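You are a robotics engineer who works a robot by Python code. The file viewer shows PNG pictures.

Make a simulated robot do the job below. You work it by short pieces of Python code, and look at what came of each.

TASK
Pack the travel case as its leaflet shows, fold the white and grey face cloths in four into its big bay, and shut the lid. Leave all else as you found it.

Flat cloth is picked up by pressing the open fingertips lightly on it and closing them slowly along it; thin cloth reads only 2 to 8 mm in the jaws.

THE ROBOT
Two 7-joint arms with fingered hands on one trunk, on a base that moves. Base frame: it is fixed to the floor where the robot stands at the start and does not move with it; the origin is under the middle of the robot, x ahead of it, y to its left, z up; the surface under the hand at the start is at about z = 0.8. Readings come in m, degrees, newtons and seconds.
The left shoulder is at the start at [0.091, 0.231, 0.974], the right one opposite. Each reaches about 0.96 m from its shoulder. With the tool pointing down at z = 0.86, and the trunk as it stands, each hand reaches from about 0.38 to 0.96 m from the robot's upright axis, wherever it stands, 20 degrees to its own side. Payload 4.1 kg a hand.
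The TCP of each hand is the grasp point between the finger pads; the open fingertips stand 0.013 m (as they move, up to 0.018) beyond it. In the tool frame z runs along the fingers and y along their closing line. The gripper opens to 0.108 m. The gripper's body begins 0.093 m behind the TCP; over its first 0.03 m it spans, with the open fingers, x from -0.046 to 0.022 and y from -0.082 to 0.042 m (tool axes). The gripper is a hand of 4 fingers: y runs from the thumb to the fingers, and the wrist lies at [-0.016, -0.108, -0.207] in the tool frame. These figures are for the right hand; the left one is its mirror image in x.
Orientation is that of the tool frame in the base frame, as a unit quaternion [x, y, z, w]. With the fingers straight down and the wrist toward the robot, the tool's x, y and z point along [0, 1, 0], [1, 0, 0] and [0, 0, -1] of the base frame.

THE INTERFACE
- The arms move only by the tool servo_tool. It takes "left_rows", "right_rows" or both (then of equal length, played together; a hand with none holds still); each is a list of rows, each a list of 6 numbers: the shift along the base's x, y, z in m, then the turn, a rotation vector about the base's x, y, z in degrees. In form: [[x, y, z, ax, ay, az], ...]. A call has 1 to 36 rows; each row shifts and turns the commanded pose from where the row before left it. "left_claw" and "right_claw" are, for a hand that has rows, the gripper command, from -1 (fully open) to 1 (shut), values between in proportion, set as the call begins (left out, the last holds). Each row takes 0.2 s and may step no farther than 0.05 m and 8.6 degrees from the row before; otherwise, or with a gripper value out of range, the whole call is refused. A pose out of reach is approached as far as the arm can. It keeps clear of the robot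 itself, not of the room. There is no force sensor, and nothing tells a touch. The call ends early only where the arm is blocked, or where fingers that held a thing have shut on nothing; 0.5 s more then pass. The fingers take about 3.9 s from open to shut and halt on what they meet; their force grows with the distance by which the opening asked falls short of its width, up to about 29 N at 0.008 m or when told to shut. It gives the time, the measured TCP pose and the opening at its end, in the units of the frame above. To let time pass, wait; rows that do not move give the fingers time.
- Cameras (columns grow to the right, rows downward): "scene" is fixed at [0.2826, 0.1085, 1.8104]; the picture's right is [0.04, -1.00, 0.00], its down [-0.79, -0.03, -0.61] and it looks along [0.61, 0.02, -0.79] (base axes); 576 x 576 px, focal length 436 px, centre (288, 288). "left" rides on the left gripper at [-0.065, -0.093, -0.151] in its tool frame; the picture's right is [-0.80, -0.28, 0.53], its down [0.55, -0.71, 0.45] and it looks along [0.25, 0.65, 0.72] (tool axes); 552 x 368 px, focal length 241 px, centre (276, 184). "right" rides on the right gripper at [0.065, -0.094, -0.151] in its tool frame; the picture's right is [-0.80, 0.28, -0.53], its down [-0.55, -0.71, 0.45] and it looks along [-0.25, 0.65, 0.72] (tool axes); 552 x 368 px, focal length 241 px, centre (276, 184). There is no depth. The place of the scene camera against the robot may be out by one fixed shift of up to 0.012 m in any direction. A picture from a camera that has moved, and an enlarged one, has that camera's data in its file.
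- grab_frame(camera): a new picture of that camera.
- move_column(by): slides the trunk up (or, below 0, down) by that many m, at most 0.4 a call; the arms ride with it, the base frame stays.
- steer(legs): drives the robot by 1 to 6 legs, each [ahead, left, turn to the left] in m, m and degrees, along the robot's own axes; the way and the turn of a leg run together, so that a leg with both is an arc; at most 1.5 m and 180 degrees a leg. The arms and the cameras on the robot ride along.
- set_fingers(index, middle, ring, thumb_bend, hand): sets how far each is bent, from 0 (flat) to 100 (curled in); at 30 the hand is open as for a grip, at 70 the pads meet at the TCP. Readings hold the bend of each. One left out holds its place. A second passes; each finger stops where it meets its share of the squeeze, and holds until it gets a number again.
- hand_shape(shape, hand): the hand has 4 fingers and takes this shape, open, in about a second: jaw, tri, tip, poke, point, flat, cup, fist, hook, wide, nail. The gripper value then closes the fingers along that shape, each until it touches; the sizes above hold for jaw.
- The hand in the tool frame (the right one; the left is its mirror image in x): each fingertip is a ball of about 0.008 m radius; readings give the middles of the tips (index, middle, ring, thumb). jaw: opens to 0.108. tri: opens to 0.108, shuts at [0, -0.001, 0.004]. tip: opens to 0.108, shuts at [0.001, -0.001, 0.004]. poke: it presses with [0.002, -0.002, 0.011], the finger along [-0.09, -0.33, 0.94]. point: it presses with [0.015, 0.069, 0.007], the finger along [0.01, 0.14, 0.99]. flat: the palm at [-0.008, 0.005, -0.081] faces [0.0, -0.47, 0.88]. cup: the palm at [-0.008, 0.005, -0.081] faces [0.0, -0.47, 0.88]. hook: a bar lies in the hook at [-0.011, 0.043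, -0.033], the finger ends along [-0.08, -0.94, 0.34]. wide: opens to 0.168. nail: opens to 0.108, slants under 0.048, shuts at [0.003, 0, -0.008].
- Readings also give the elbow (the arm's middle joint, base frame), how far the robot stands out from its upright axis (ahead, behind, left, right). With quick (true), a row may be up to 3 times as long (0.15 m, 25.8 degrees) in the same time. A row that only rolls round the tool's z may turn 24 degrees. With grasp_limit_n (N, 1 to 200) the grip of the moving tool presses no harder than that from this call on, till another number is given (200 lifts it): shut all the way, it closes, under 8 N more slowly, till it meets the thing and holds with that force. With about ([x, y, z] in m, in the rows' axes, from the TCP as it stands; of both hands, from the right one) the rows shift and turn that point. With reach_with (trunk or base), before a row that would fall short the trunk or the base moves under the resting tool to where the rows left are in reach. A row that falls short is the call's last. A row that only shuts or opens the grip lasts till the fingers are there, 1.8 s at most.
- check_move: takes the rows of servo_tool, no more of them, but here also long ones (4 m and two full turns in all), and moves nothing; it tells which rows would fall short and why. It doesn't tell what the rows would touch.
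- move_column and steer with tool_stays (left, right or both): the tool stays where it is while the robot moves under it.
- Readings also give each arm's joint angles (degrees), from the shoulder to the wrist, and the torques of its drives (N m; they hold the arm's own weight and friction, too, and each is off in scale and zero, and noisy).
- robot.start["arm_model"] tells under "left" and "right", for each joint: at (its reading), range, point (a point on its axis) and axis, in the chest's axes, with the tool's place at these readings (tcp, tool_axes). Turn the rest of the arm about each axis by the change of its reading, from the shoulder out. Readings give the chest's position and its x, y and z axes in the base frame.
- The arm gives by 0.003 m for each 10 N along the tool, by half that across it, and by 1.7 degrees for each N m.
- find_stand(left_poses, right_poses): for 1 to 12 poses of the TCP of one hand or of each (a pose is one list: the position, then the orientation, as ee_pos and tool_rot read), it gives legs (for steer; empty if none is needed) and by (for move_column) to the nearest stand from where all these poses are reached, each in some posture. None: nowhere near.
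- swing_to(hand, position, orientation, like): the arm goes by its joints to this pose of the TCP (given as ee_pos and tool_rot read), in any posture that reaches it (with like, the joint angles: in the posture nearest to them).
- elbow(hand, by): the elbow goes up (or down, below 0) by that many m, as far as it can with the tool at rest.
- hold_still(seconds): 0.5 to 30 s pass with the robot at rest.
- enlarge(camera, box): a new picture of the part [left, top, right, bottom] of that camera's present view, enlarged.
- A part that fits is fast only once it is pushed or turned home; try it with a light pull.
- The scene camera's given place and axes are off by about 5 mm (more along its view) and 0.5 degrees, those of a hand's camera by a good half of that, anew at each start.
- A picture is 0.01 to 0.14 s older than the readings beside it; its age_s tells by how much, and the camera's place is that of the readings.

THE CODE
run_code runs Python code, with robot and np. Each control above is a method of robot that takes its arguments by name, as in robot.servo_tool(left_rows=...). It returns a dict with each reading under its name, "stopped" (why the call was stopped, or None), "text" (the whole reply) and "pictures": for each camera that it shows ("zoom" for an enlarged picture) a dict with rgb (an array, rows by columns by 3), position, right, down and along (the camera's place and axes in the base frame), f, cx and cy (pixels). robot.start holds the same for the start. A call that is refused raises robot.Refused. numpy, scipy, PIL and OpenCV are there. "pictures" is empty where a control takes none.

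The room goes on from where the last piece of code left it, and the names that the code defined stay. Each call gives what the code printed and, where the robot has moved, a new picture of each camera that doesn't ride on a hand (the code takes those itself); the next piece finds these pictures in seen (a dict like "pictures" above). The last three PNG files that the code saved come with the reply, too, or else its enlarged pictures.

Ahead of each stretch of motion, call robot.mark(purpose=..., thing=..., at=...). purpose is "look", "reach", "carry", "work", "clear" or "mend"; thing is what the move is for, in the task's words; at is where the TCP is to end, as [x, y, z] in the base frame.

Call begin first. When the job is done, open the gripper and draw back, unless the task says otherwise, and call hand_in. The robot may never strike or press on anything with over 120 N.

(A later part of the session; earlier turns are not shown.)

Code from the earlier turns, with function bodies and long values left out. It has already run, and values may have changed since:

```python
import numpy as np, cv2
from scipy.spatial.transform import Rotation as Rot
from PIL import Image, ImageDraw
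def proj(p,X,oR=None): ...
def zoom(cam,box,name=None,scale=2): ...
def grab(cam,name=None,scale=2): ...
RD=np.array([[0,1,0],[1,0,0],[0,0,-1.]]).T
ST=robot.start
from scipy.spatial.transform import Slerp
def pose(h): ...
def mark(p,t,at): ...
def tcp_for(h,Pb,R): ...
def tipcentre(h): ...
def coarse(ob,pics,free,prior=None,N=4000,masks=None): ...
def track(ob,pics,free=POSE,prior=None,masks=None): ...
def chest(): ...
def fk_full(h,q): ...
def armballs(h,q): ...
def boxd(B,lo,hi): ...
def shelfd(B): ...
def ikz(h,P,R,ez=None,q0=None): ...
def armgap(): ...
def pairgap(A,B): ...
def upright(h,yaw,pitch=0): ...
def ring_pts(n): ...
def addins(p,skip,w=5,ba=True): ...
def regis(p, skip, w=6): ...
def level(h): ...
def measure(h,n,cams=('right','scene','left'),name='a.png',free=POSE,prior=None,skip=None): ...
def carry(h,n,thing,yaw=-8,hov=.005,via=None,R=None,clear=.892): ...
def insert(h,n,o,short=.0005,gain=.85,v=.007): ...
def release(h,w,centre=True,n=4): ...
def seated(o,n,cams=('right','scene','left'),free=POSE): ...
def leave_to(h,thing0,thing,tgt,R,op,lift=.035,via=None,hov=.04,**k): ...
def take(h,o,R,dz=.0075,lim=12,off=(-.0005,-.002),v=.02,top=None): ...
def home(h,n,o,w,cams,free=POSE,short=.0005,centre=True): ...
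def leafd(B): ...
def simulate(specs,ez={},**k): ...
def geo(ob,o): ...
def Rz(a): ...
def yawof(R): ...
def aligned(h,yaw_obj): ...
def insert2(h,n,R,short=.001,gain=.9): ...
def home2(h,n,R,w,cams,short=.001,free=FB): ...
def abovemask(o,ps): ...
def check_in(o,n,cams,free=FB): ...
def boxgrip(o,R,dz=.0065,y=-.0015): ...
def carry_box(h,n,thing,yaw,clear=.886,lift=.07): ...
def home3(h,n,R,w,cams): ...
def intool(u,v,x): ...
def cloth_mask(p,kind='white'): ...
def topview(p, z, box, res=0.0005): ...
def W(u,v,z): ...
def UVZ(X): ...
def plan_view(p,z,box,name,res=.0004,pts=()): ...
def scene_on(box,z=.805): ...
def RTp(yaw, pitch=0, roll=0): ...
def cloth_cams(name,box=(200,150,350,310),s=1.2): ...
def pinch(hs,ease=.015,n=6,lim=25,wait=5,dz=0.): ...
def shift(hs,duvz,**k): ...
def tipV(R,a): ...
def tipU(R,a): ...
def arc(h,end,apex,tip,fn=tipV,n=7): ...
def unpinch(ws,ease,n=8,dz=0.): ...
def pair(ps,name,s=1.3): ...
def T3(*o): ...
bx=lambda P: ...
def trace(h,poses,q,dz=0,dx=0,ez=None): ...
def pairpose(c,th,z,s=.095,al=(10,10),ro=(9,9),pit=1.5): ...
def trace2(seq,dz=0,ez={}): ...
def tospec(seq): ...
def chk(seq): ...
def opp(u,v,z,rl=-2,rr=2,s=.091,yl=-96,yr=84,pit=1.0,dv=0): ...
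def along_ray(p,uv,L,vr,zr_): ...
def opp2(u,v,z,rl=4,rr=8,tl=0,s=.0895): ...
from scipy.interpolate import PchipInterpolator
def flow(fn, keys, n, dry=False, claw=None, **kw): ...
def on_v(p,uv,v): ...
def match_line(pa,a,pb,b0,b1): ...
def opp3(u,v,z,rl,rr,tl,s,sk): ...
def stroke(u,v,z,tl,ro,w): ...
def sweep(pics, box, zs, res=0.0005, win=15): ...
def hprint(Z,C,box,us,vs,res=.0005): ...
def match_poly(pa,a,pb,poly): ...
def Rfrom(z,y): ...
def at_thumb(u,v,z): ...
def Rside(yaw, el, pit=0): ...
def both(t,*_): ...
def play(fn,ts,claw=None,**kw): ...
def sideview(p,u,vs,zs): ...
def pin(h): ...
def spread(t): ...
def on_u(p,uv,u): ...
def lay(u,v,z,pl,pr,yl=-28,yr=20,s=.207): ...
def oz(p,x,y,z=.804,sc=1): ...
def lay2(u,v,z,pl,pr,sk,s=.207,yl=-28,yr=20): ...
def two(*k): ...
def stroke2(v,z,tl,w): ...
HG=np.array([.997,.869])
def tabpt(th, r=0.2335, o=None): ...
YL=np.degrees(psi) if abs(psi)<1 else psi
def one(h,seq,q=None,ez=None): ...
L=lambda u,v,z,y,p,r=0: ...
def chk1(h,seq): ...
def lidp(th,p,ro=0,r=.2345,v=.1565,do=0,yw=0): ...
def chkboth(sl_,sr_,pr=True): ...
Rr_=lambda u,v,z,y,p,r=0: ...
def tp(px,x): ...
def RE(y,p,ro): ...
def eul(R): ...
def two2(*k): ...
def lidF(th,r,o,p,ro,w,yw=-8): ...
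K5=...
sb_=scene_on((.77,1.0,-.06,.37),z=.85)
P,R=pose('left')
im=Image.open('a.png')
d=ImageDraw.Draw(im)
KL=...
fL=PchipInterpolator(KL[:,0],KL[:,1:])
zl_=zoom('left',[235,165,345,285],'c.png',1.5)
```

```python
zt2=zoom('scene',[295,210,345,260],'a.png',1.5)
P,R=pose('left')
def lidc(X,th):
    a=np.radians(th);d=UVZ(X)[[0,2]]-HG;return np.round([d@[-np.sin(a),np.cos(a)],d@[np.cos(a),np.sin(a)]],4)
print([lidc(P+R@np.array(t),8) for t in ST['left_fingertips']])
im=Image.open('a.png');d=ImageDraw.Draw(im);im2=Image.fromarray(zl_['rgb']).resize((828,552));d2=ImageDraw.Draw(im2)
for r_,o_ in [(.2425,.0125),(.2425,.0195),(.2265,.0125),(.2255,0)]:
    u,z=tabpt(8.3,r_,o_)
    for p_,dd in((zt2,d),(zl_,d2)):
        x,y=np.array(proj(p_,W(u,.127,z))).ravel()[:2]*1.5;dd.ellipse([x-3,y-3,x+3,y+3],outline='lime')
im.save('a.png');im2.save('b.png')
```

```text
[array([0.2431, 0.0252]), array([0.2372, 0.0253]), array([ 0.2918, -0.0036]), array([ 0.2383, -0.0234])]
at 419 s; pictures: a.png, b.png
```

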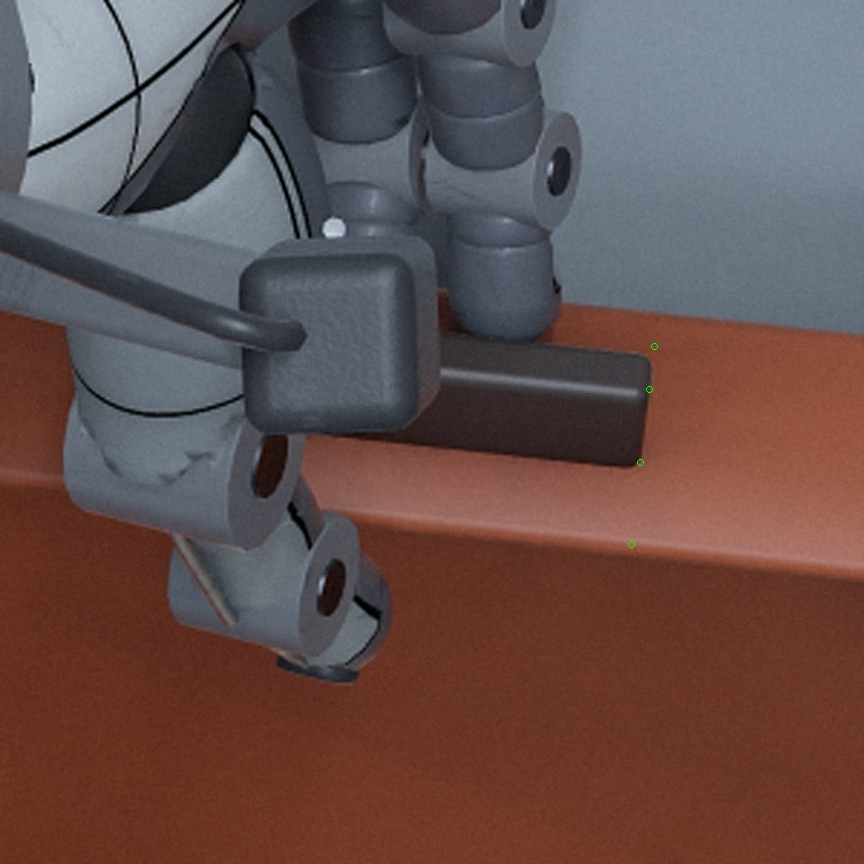

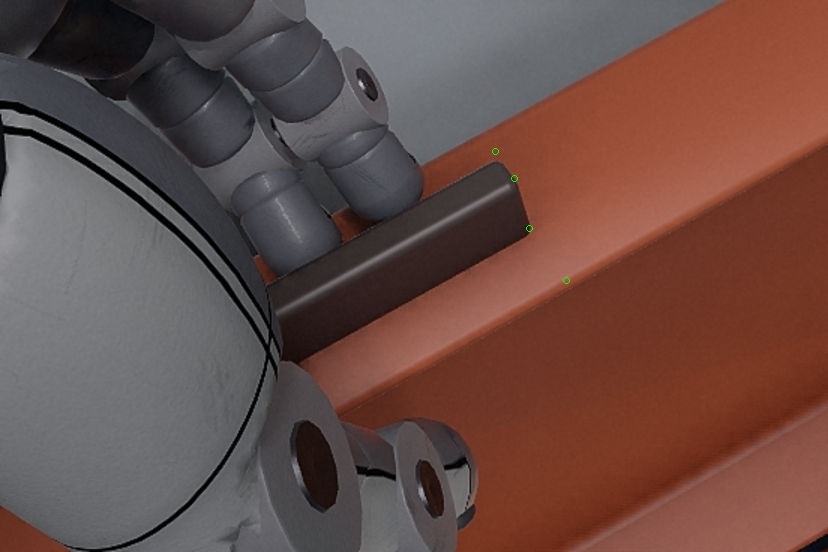

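```python
A0=pose('left');A1=lidF(11.8,.2368,.0275,13,-11,.007)['left'];sl=Slerp([0,1],Rot.from_matrix([A0[1],A1[1]]))
play(lambda t:{'left':(A0[0]+(A1[0]-A0[0])*t,sl(t).as_matrix())},[.25,.5,.75,1,1,1,1,1],claw={'left':0},grasp_limit_n=8)
P,R=pose('left');print([lidc(P+R@np.array(t),11.8) for t in ST['left_fingertips']])
zt2=zoom('scene',[295,215,345,265],'a.png',1.5);zl_=zoom('left',[235,175,345,295],'b.png',1.5)
```

```text
stopped None
left t 420.9 [0.9741 0.0585 1.1086] rv [-10.4 -11.6 -15.4] w 0.0167 tri bend [60.0, 71.0, 96.0, 64.0] q [125.8, 35.4, -147.6, 62.9, 2.0, 20.8, 163.7] el [0.529, 0.269, 1.348]
    uvz [0.9629 0.1586 1.1086] [[-0.0098, 0.0207, 0.0038], [0.0087, 0.0054, 0.0018], [0.0268, -0.0082, -0.0618], [0.0006, -0.0139, 0.0029]]
[array([0.24  , 0.0346]), array([0.2382, 0.0222]), array([0.2971, 0.0119]), array([0.2383, 0.0019])]
at 421 s; pictures: scene, a.png, b.png
```

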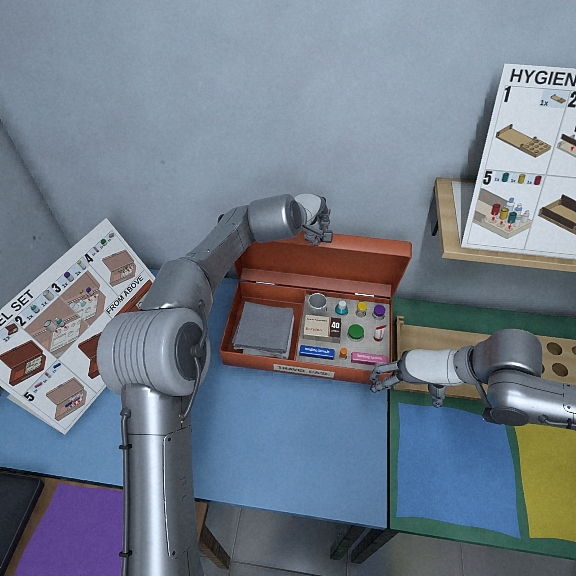

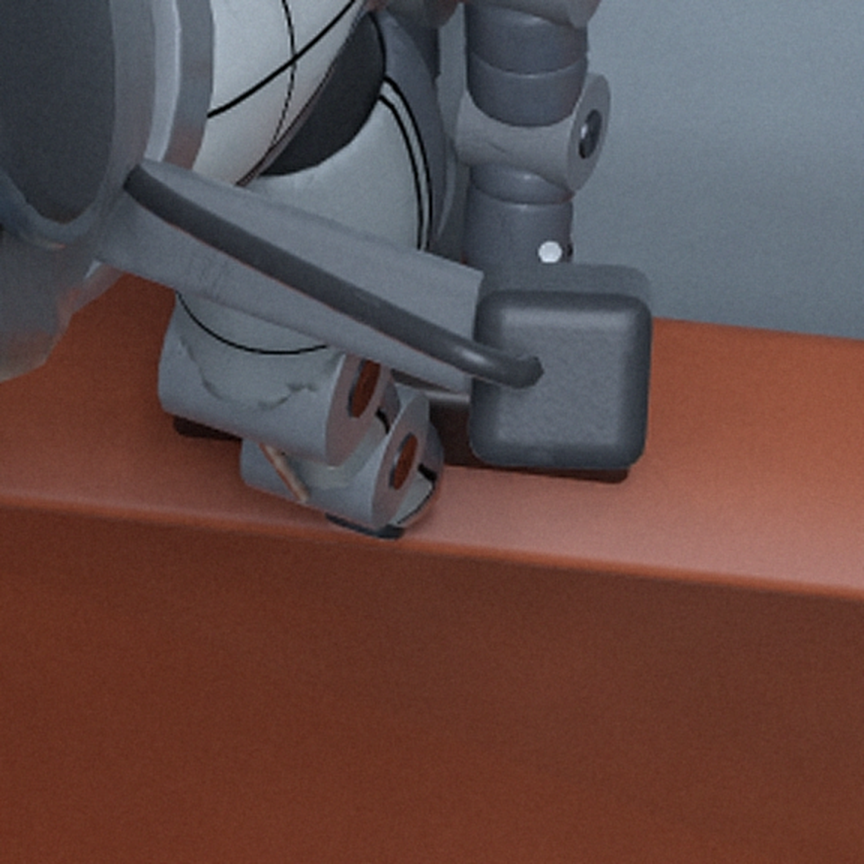

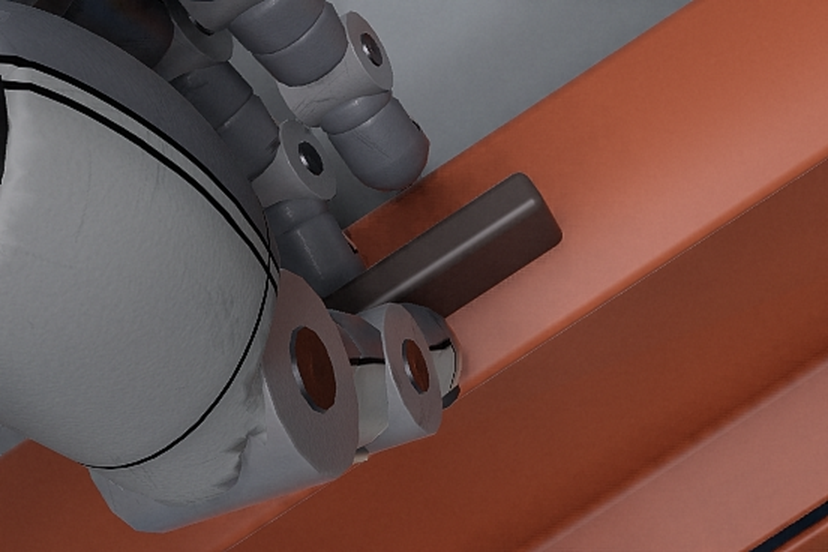

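```python
t=np.array(ST['left_fingertips']);PT=(t[1]+t[3])/2;P,R=pose('left');print(PT,UVZ(P+R@PT))
VT2=UVZ(P+R@PT)[1]
def lidP(th,p,ro,r=.2383,yw=-8):
    u,z=tabpt(th,r,.016);R=Rz(YL)@Rot.from_euler('y',-p,degrees=True).as_matrix()@Rot.from_euler('z',yw,degrees=True).as_matrix()@Rot.from_euler('x',ro,degrees=True).as_matrix()@RD
    return {'left':(W(u,VT2,z)-R@PT,R)}
print(UVZ(lidP(12.8,13,-11)['left'][0]),UVZ(P))
fA=PchipInterpolator([12.8,35,55,75,90],[[13,-11],[35,-12],[51,-12],[58,-11],[60,-10]])
tt=np.linspace(0,1,23)[1:];tt=.45*tt+.55*(3*tt**2-2*tt**3);ths=12.8+(83-12.8)*tt
one('left',[lidP(x,*fA(x)) for x in(20,35,55,75,83,90)])
play(lambda x:lidP(max(x,12.8),*fA(max(x,12.8))),list(ths))
s_=zoom('scene',[195,230,420,455],'a.png',1.6);pl=grab('left','b.png',2);pr=grab('right','c.png',2)
```

```text
[ 0.0046 -0.0042  0.0023] [0.9601 0.1633 1.1047]
[0.9626 0.1586 1.1089] [0.9629 0.1586 1.1086]
[0.9328 0.1587 1.1027] [ 128.   42. -144.   79.   -3.    3.  164.] 0.0
[0.8745 0.1587 1.0781] [ 129.   49. -144.  101.  -14.  -27.  164.] 0.0
[0.8107 0.1587 1.0237] [ 121.   49. -147.  117.  -24.  -64.  162.] 0.0
[0.7702 0.1586 0.9509] [ 108.   44. -147.  120.  -30.  -86.  158.] 0.0
[0.7616 0.1586 0.9187] [ 103.   41. -147.  118.  -31.  -92.  157.] 0.0
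[0.7578 0.1586 0.8897] [  99.   39. -147.  116.  -32.  -95.  156.] 0.0
stopped None
left t 425.8 [0.7712 0.0801 0.9168] rv [ -8.8 -58.5 -18. ] w 0.0102 tri bend [67.0, 71.0, 100.0, 66.0] q [85.1, 52.9, -122.4, 118.2, -40.6, -80.6, 136.9] el [0.542, 0.438, 1.134]
    uvz [0.7588 0.1592 0.9168] [[-0.0079, 0.0149, 0.0036], [0.0086, 0.0046, 0.0027], [0.0275, -0.0028, -0.0713], [0.0001, -0.0158, 0.0037]]
at 426 s; pictures: scene, a.png, b.png, c.png
```

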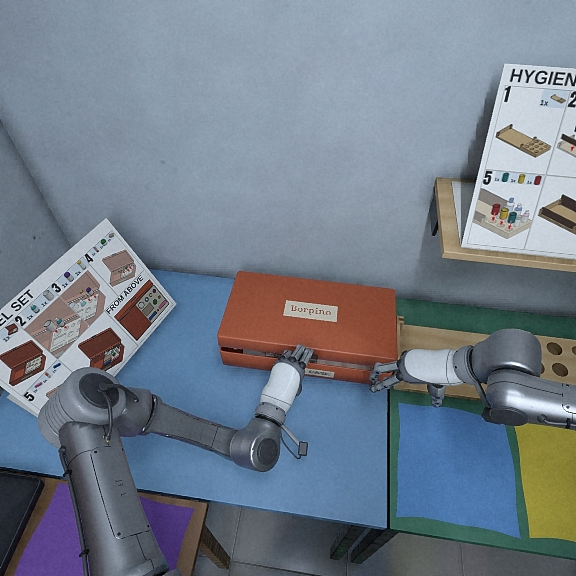

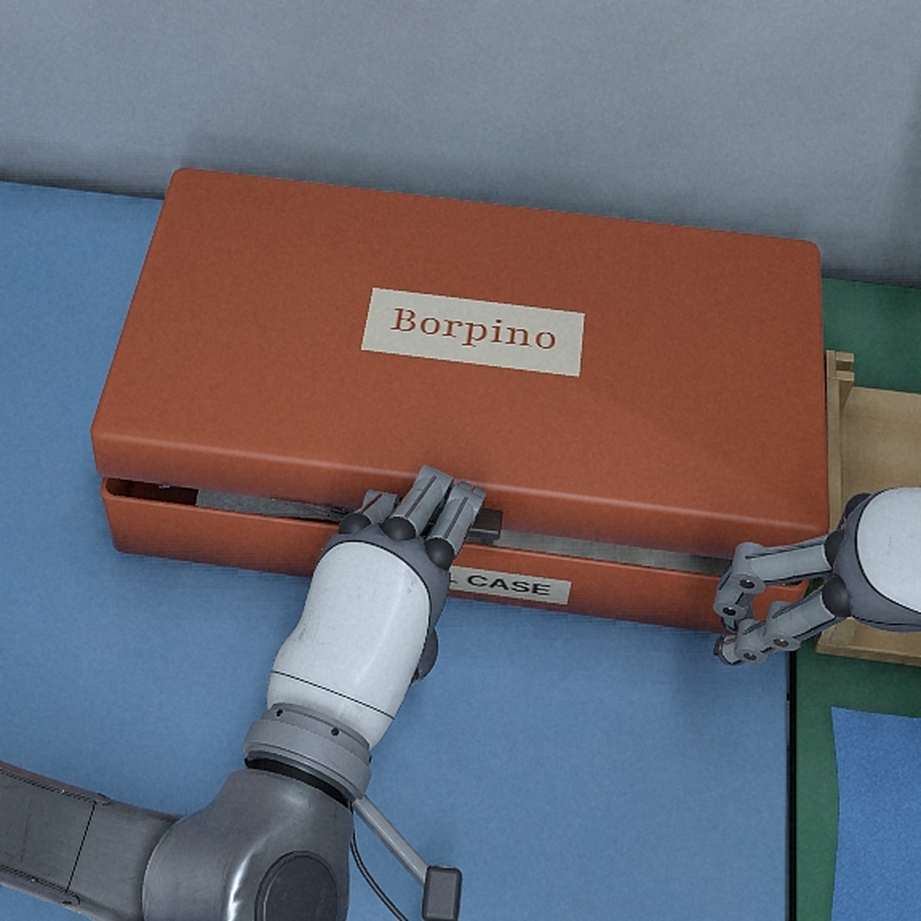

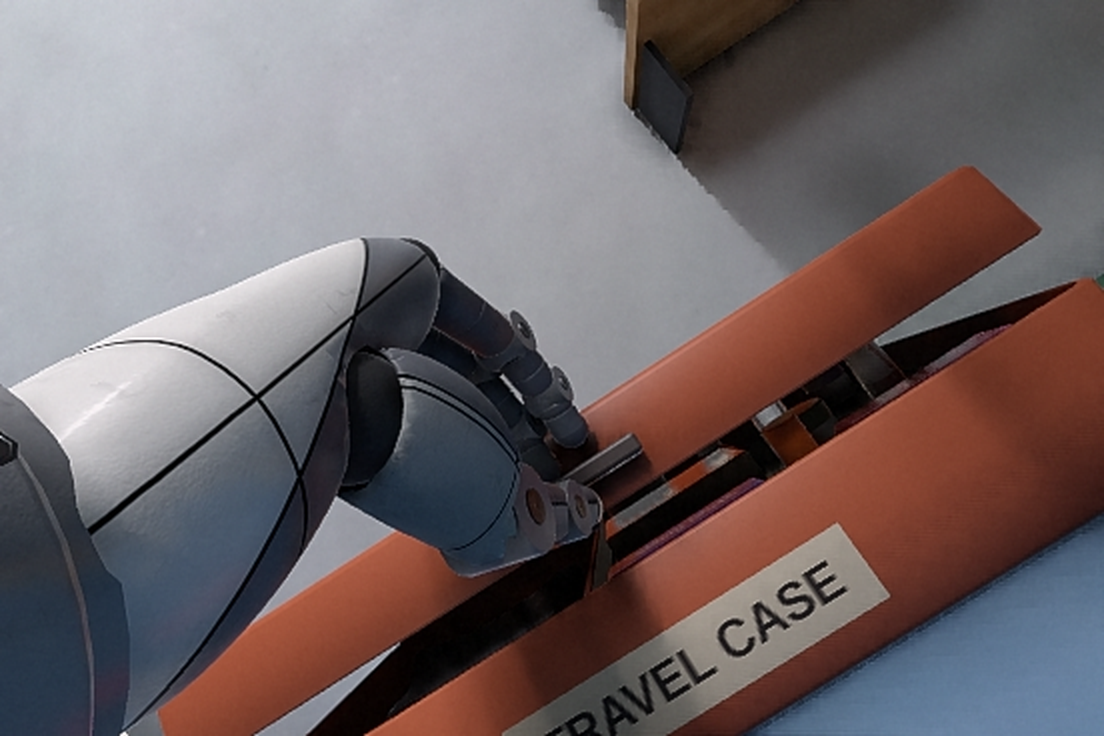

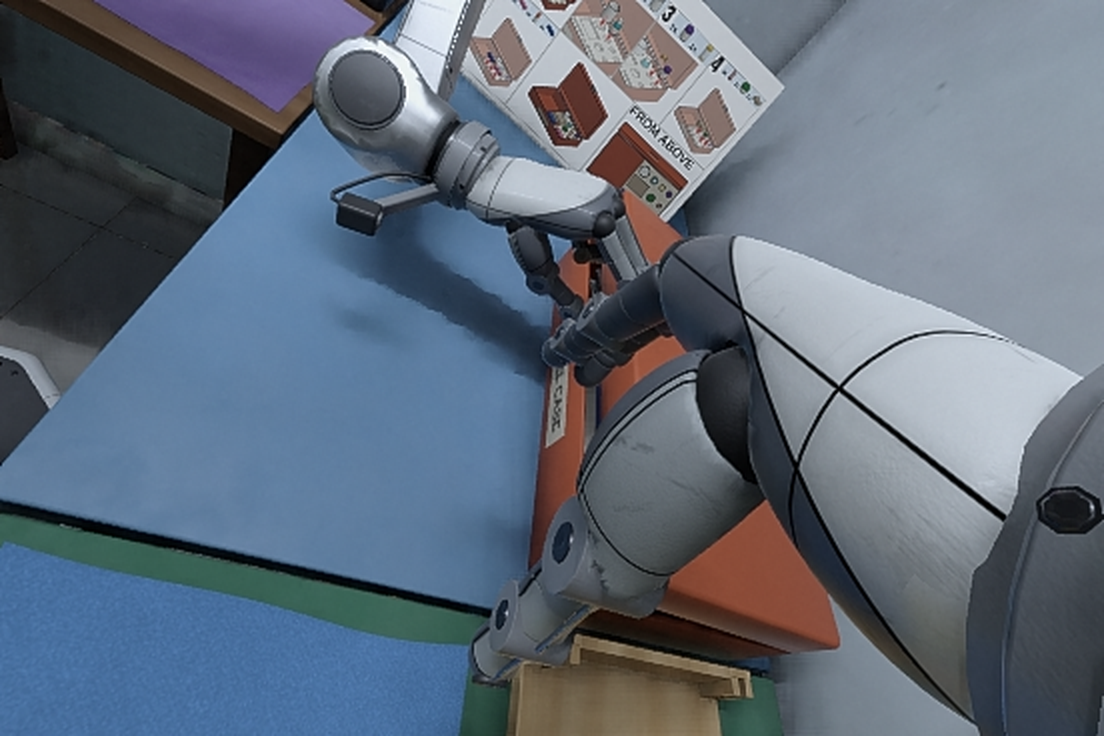

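```python
play(lambda x:lidP(x if x else 83,*fA(min(x if x else 83,90))),[84.8,86.8,88.4,89.6,90.4,90.6,90.6])
s_=zoom('scene',[205,260,410,400],'a.png',1.6);pl=grab('left','b.png',2);zl_=zoom('left',[470,70,552,170],'c.png',1.5)
```

```text
stopped None
left t 427.3 [0.768  0.08   0.8919] rv [ -7.6 -59.  -17.7] w 0.0116 tri bend [65.0, 70.0, 100.0, 66.0] q [82.3, 50.4, -123.1, 115.7, -41.9, -83.1, 136.6] el [0.548, 0.43, 1.114]
    uvz [0.7557 0.1587 0.8919] [[-0.0088, 0.0162, 0.0036], [0.0111, 0.0072, 0.0042], [0.0277, -0.0057, -0.0685], [-0.0004, -0.0144, 0.0033]]
at 427 s; pictures: scene, a.png, b.png, c.png
```

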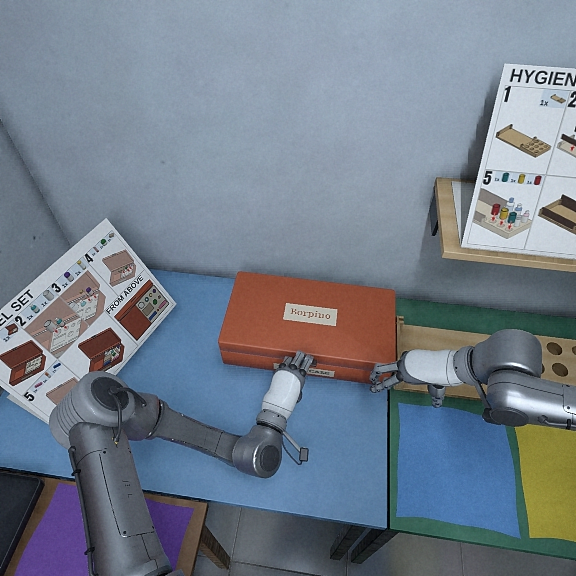

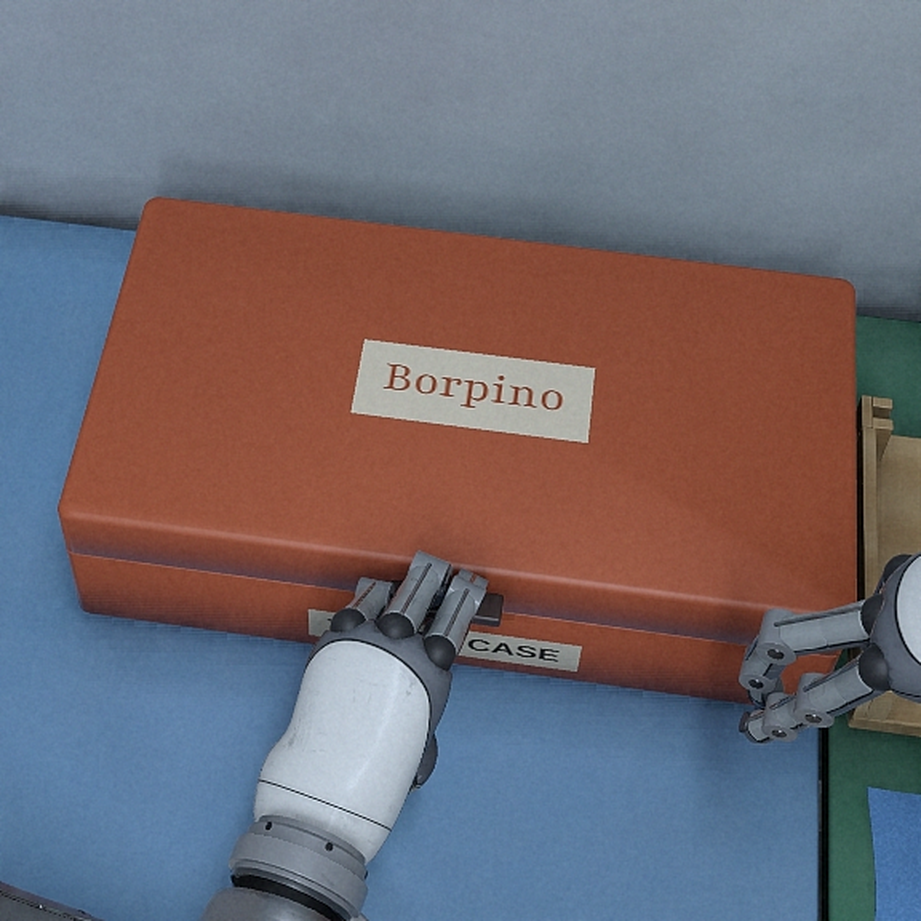

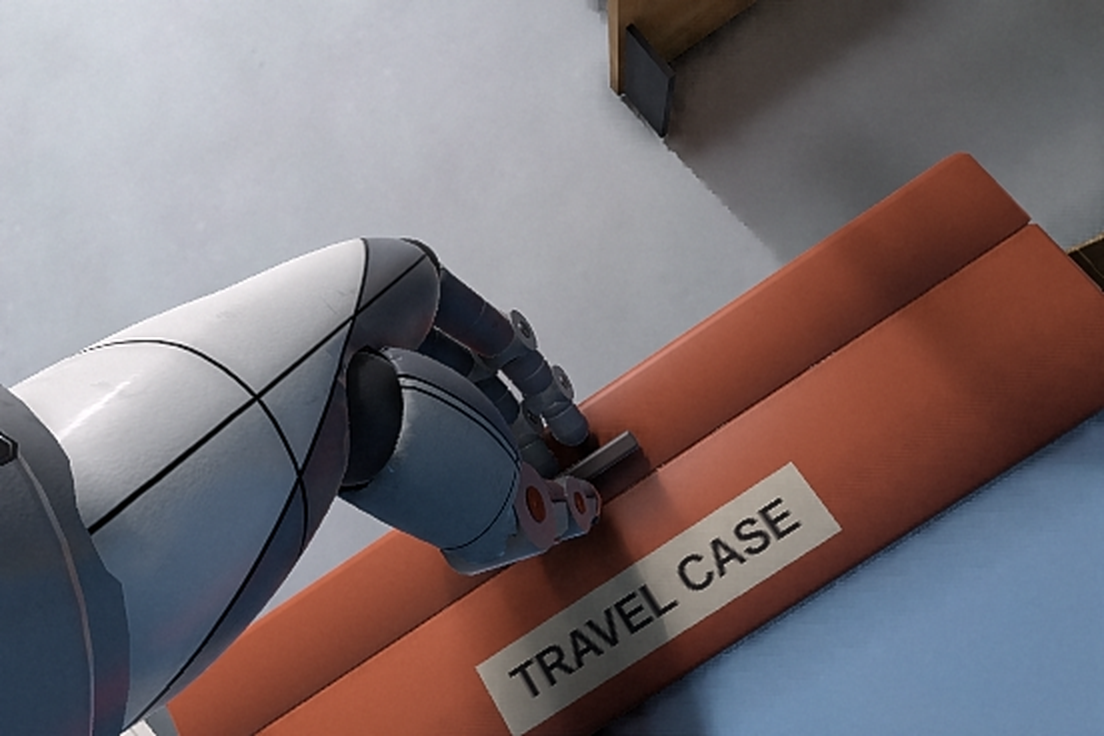

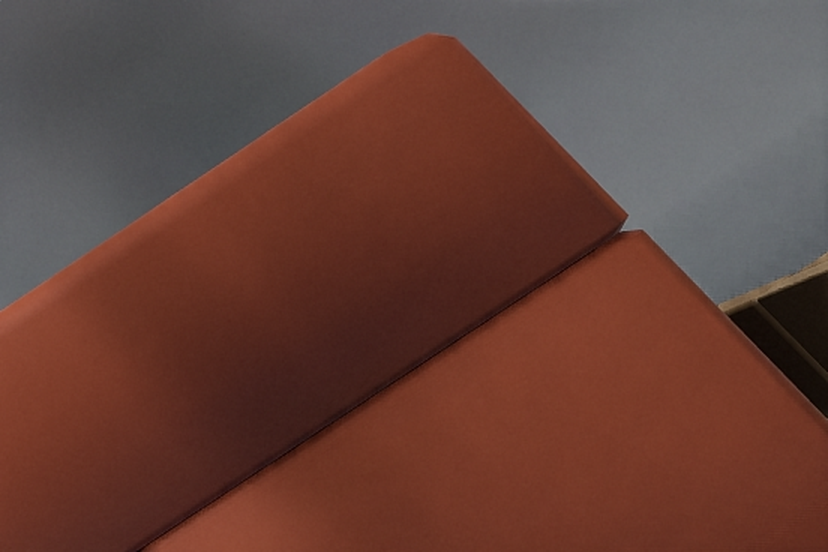

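```python
u0=UVZ(pose('left')[0]);e0=eul(pose('left')[1]);print(u0,e0)
KC=np.array([[0,*u0,*e0],[2,u0[0]-.003,u0[1],u0[2],*e0],[4,u0[0]-.012,u0[1]+.002,u0[2]+.001,*e0],[7,.715,.175,.905,e0[0]-2,e0[1]-4,e0[2]],[12,.69,.24,.96,-33,38,-2],[17,.68,.31,1.0,-40,24,0]])
fC=PchipInterpolator(KC[:,0],KC[:,1:])
mark('clear','lid',W(.68,.31,1.0))
play(lambda t:{'left':(W(*fC(t)[:3]),RE(*fC(t)[3:]))},list(range(1,18))+[17],claw={'left':.108},grasp_limit_n=200)
s_=grab('scene','a.png',2);zc2=zoom('scene',[205,260,410,400],'b.png',1.6);pl=grab('left','c.png',2)
```

```text
[0.7557 0.1587 0.8919] [np.float64(-21.775354815597343), np.float64(59.12241973215726), np.float64(4.052573189211851)]
stopped None
left t 433.1 [0.7158 0.2385 0.9942] rv [ -8.5 -22.8 -39.6] w 0.1044 tri bend [32.0, 30.0, 95.0, 32.0] q [101.8, 93.0, -116.3, 117.5, -41.4, 4.6, 139.8] el [0.34, 0.575, 1.241]
    uvz [0.6874 0.311  0.9942] [[-0.0089, 0.0574, 0.005], [0.0099, 0.0617, 0.0044], [0.0269, -0.0073, -0.06], [0.0065, -0.062, 0.0018]]
at 433 s; pictures: scene, a.png, b.png, c.png
```

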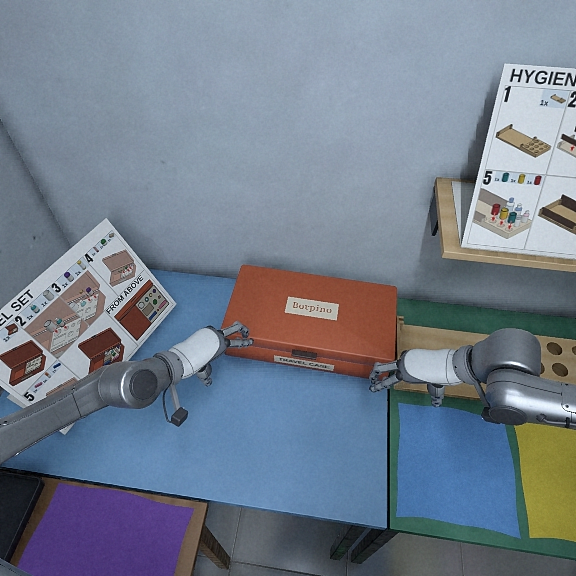

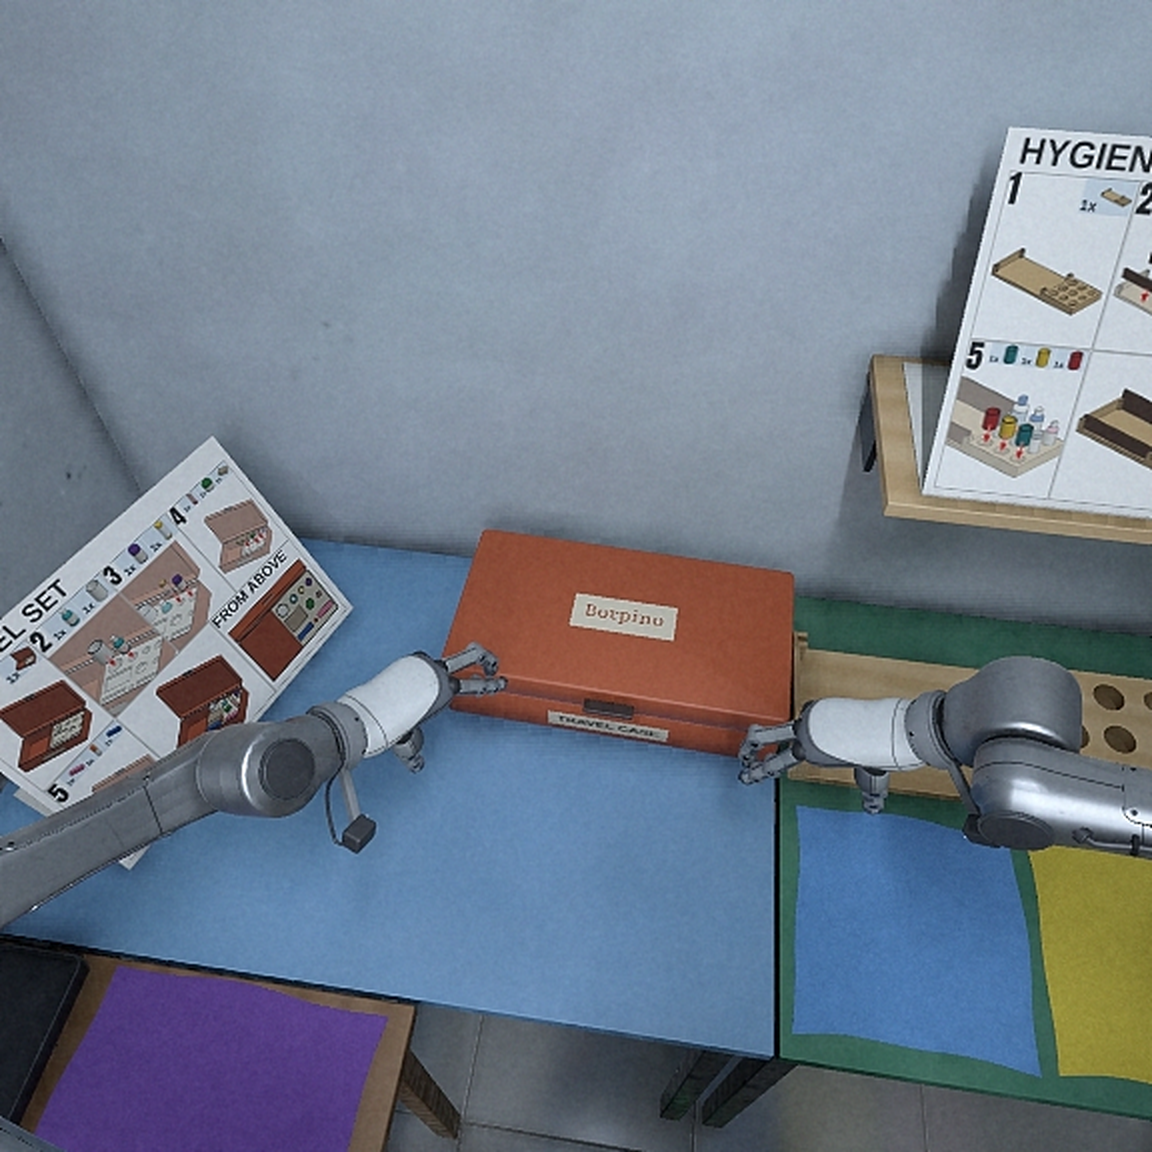

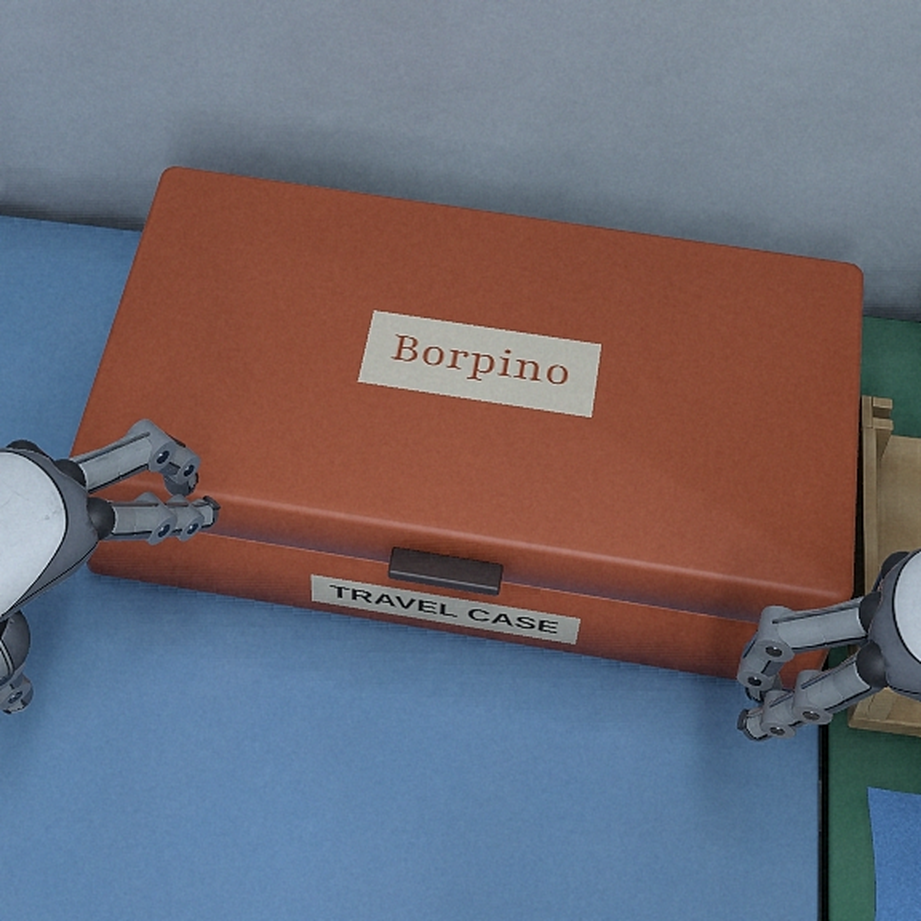

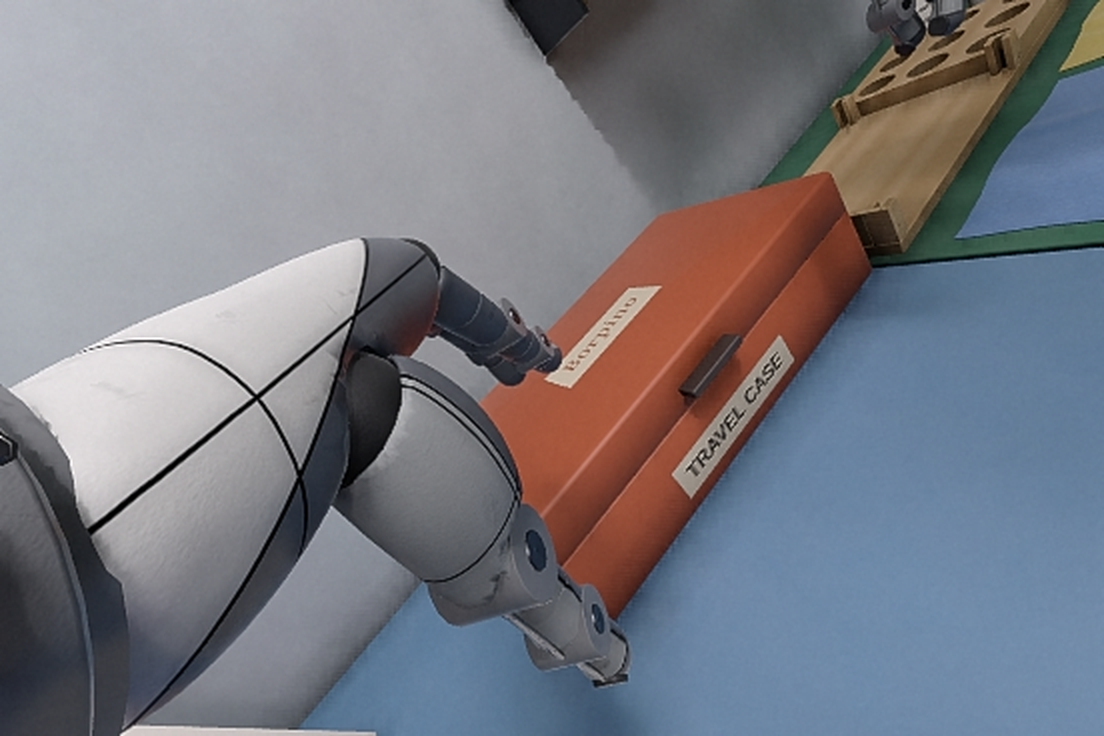

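```python
a0=[oz(s_prev,*p_,.91,1.6) for s_prev,p_ in []]
now=[oz(zc2,x,y,.91,1.6) for x,y in[(373,311),(601,344),(592,417),(358,381)]]
bef=[oz(zc2,x,y,.91,1.6) for x,y in[(365,340),(595,368),(588,442),(351,413)]]
print('shift at letting go',np.mean(now,0)-np.mean(bef,0),'turn',np.degrees(np.arctan2(*(now[1]-now[0])[:2][::1]*[1,-1])-np.arctan2(*(bef[1]-bef[0])[:2]*[1,-1])))
st=robot.start['pictures']['scene']['rgb'];nw=s_['rgb']
Image.fromarray(np.hstack([st,nw])).resize((1728,864),Image.LANCZOS).save('a.png')
Image.fromarray(((st.astype(float)+nw)/2).astype('uint8')).resize((1152,1152),Image.LANCZOS).save('b.png')
zl_=zoom('left',[290,70,460,300],'c.png',1.5)
for h in('left','right'):
    P,R=pose(h);print(h,[UVZ(P+R@np.array(t)) for t in ST[h+'_fingertips']])
```

```text
shift at letting go [ 0.019  -0.0013  0.    ] turn -1.6926650862574404
left [array([0.7275, 0.273 , 1.0129]), array([0.7411, 0.2864, 1.0151]), array([0.677 , 0.3508, 1.0461]), array([0.6448, 0.3479, 0.9674])]
right [array([0.664 , 0.0111, 1.0013]), array([0.6819, 0.0081, 1.0004]), array([ 0.6844, -0.0675,  1.0594]), array([ 0.6552, -0.1099,  0.9945])]
at 433 s; pictures: a.png, b.png, c.png
```

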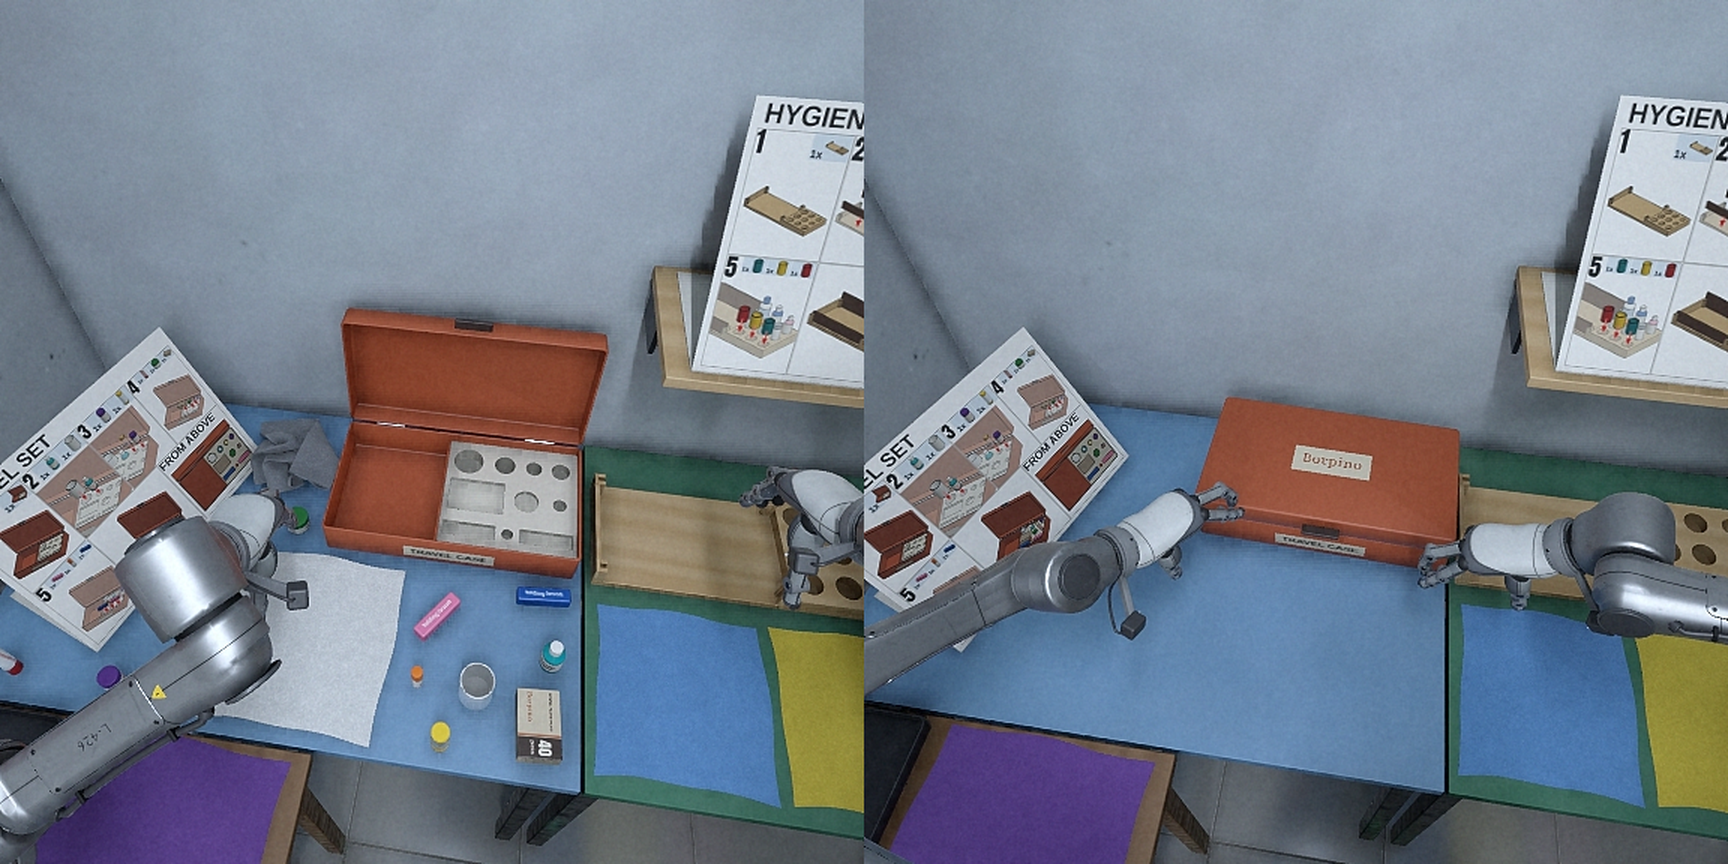

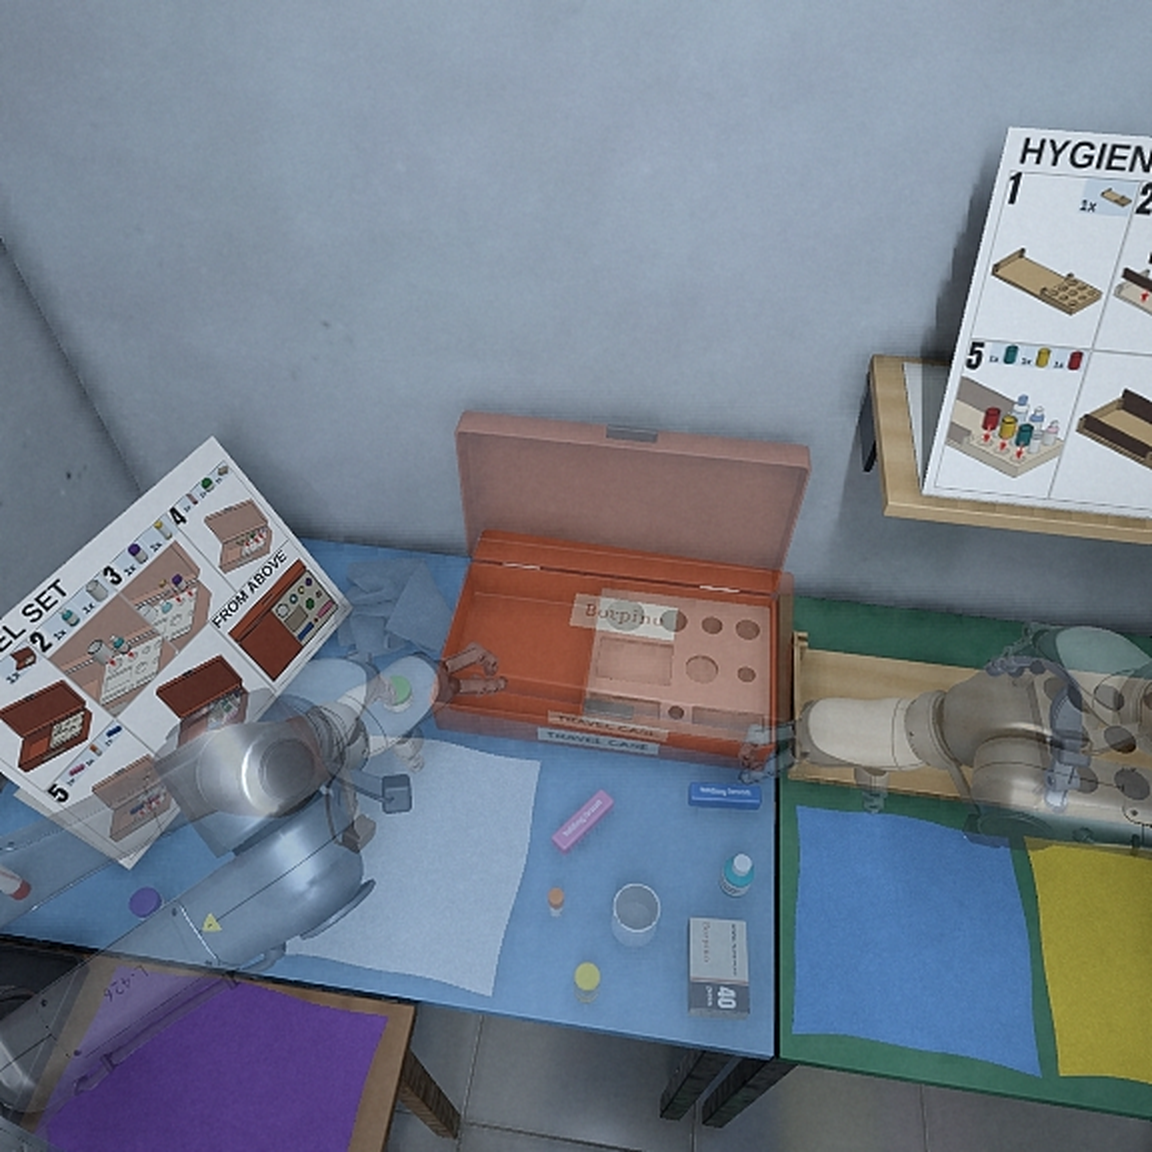

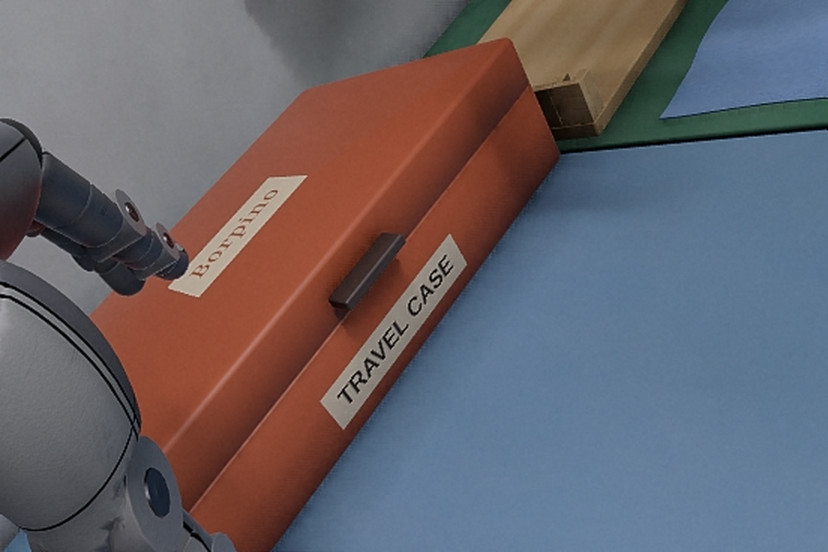

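Request:
hand_in()

```text
Handed in.
```

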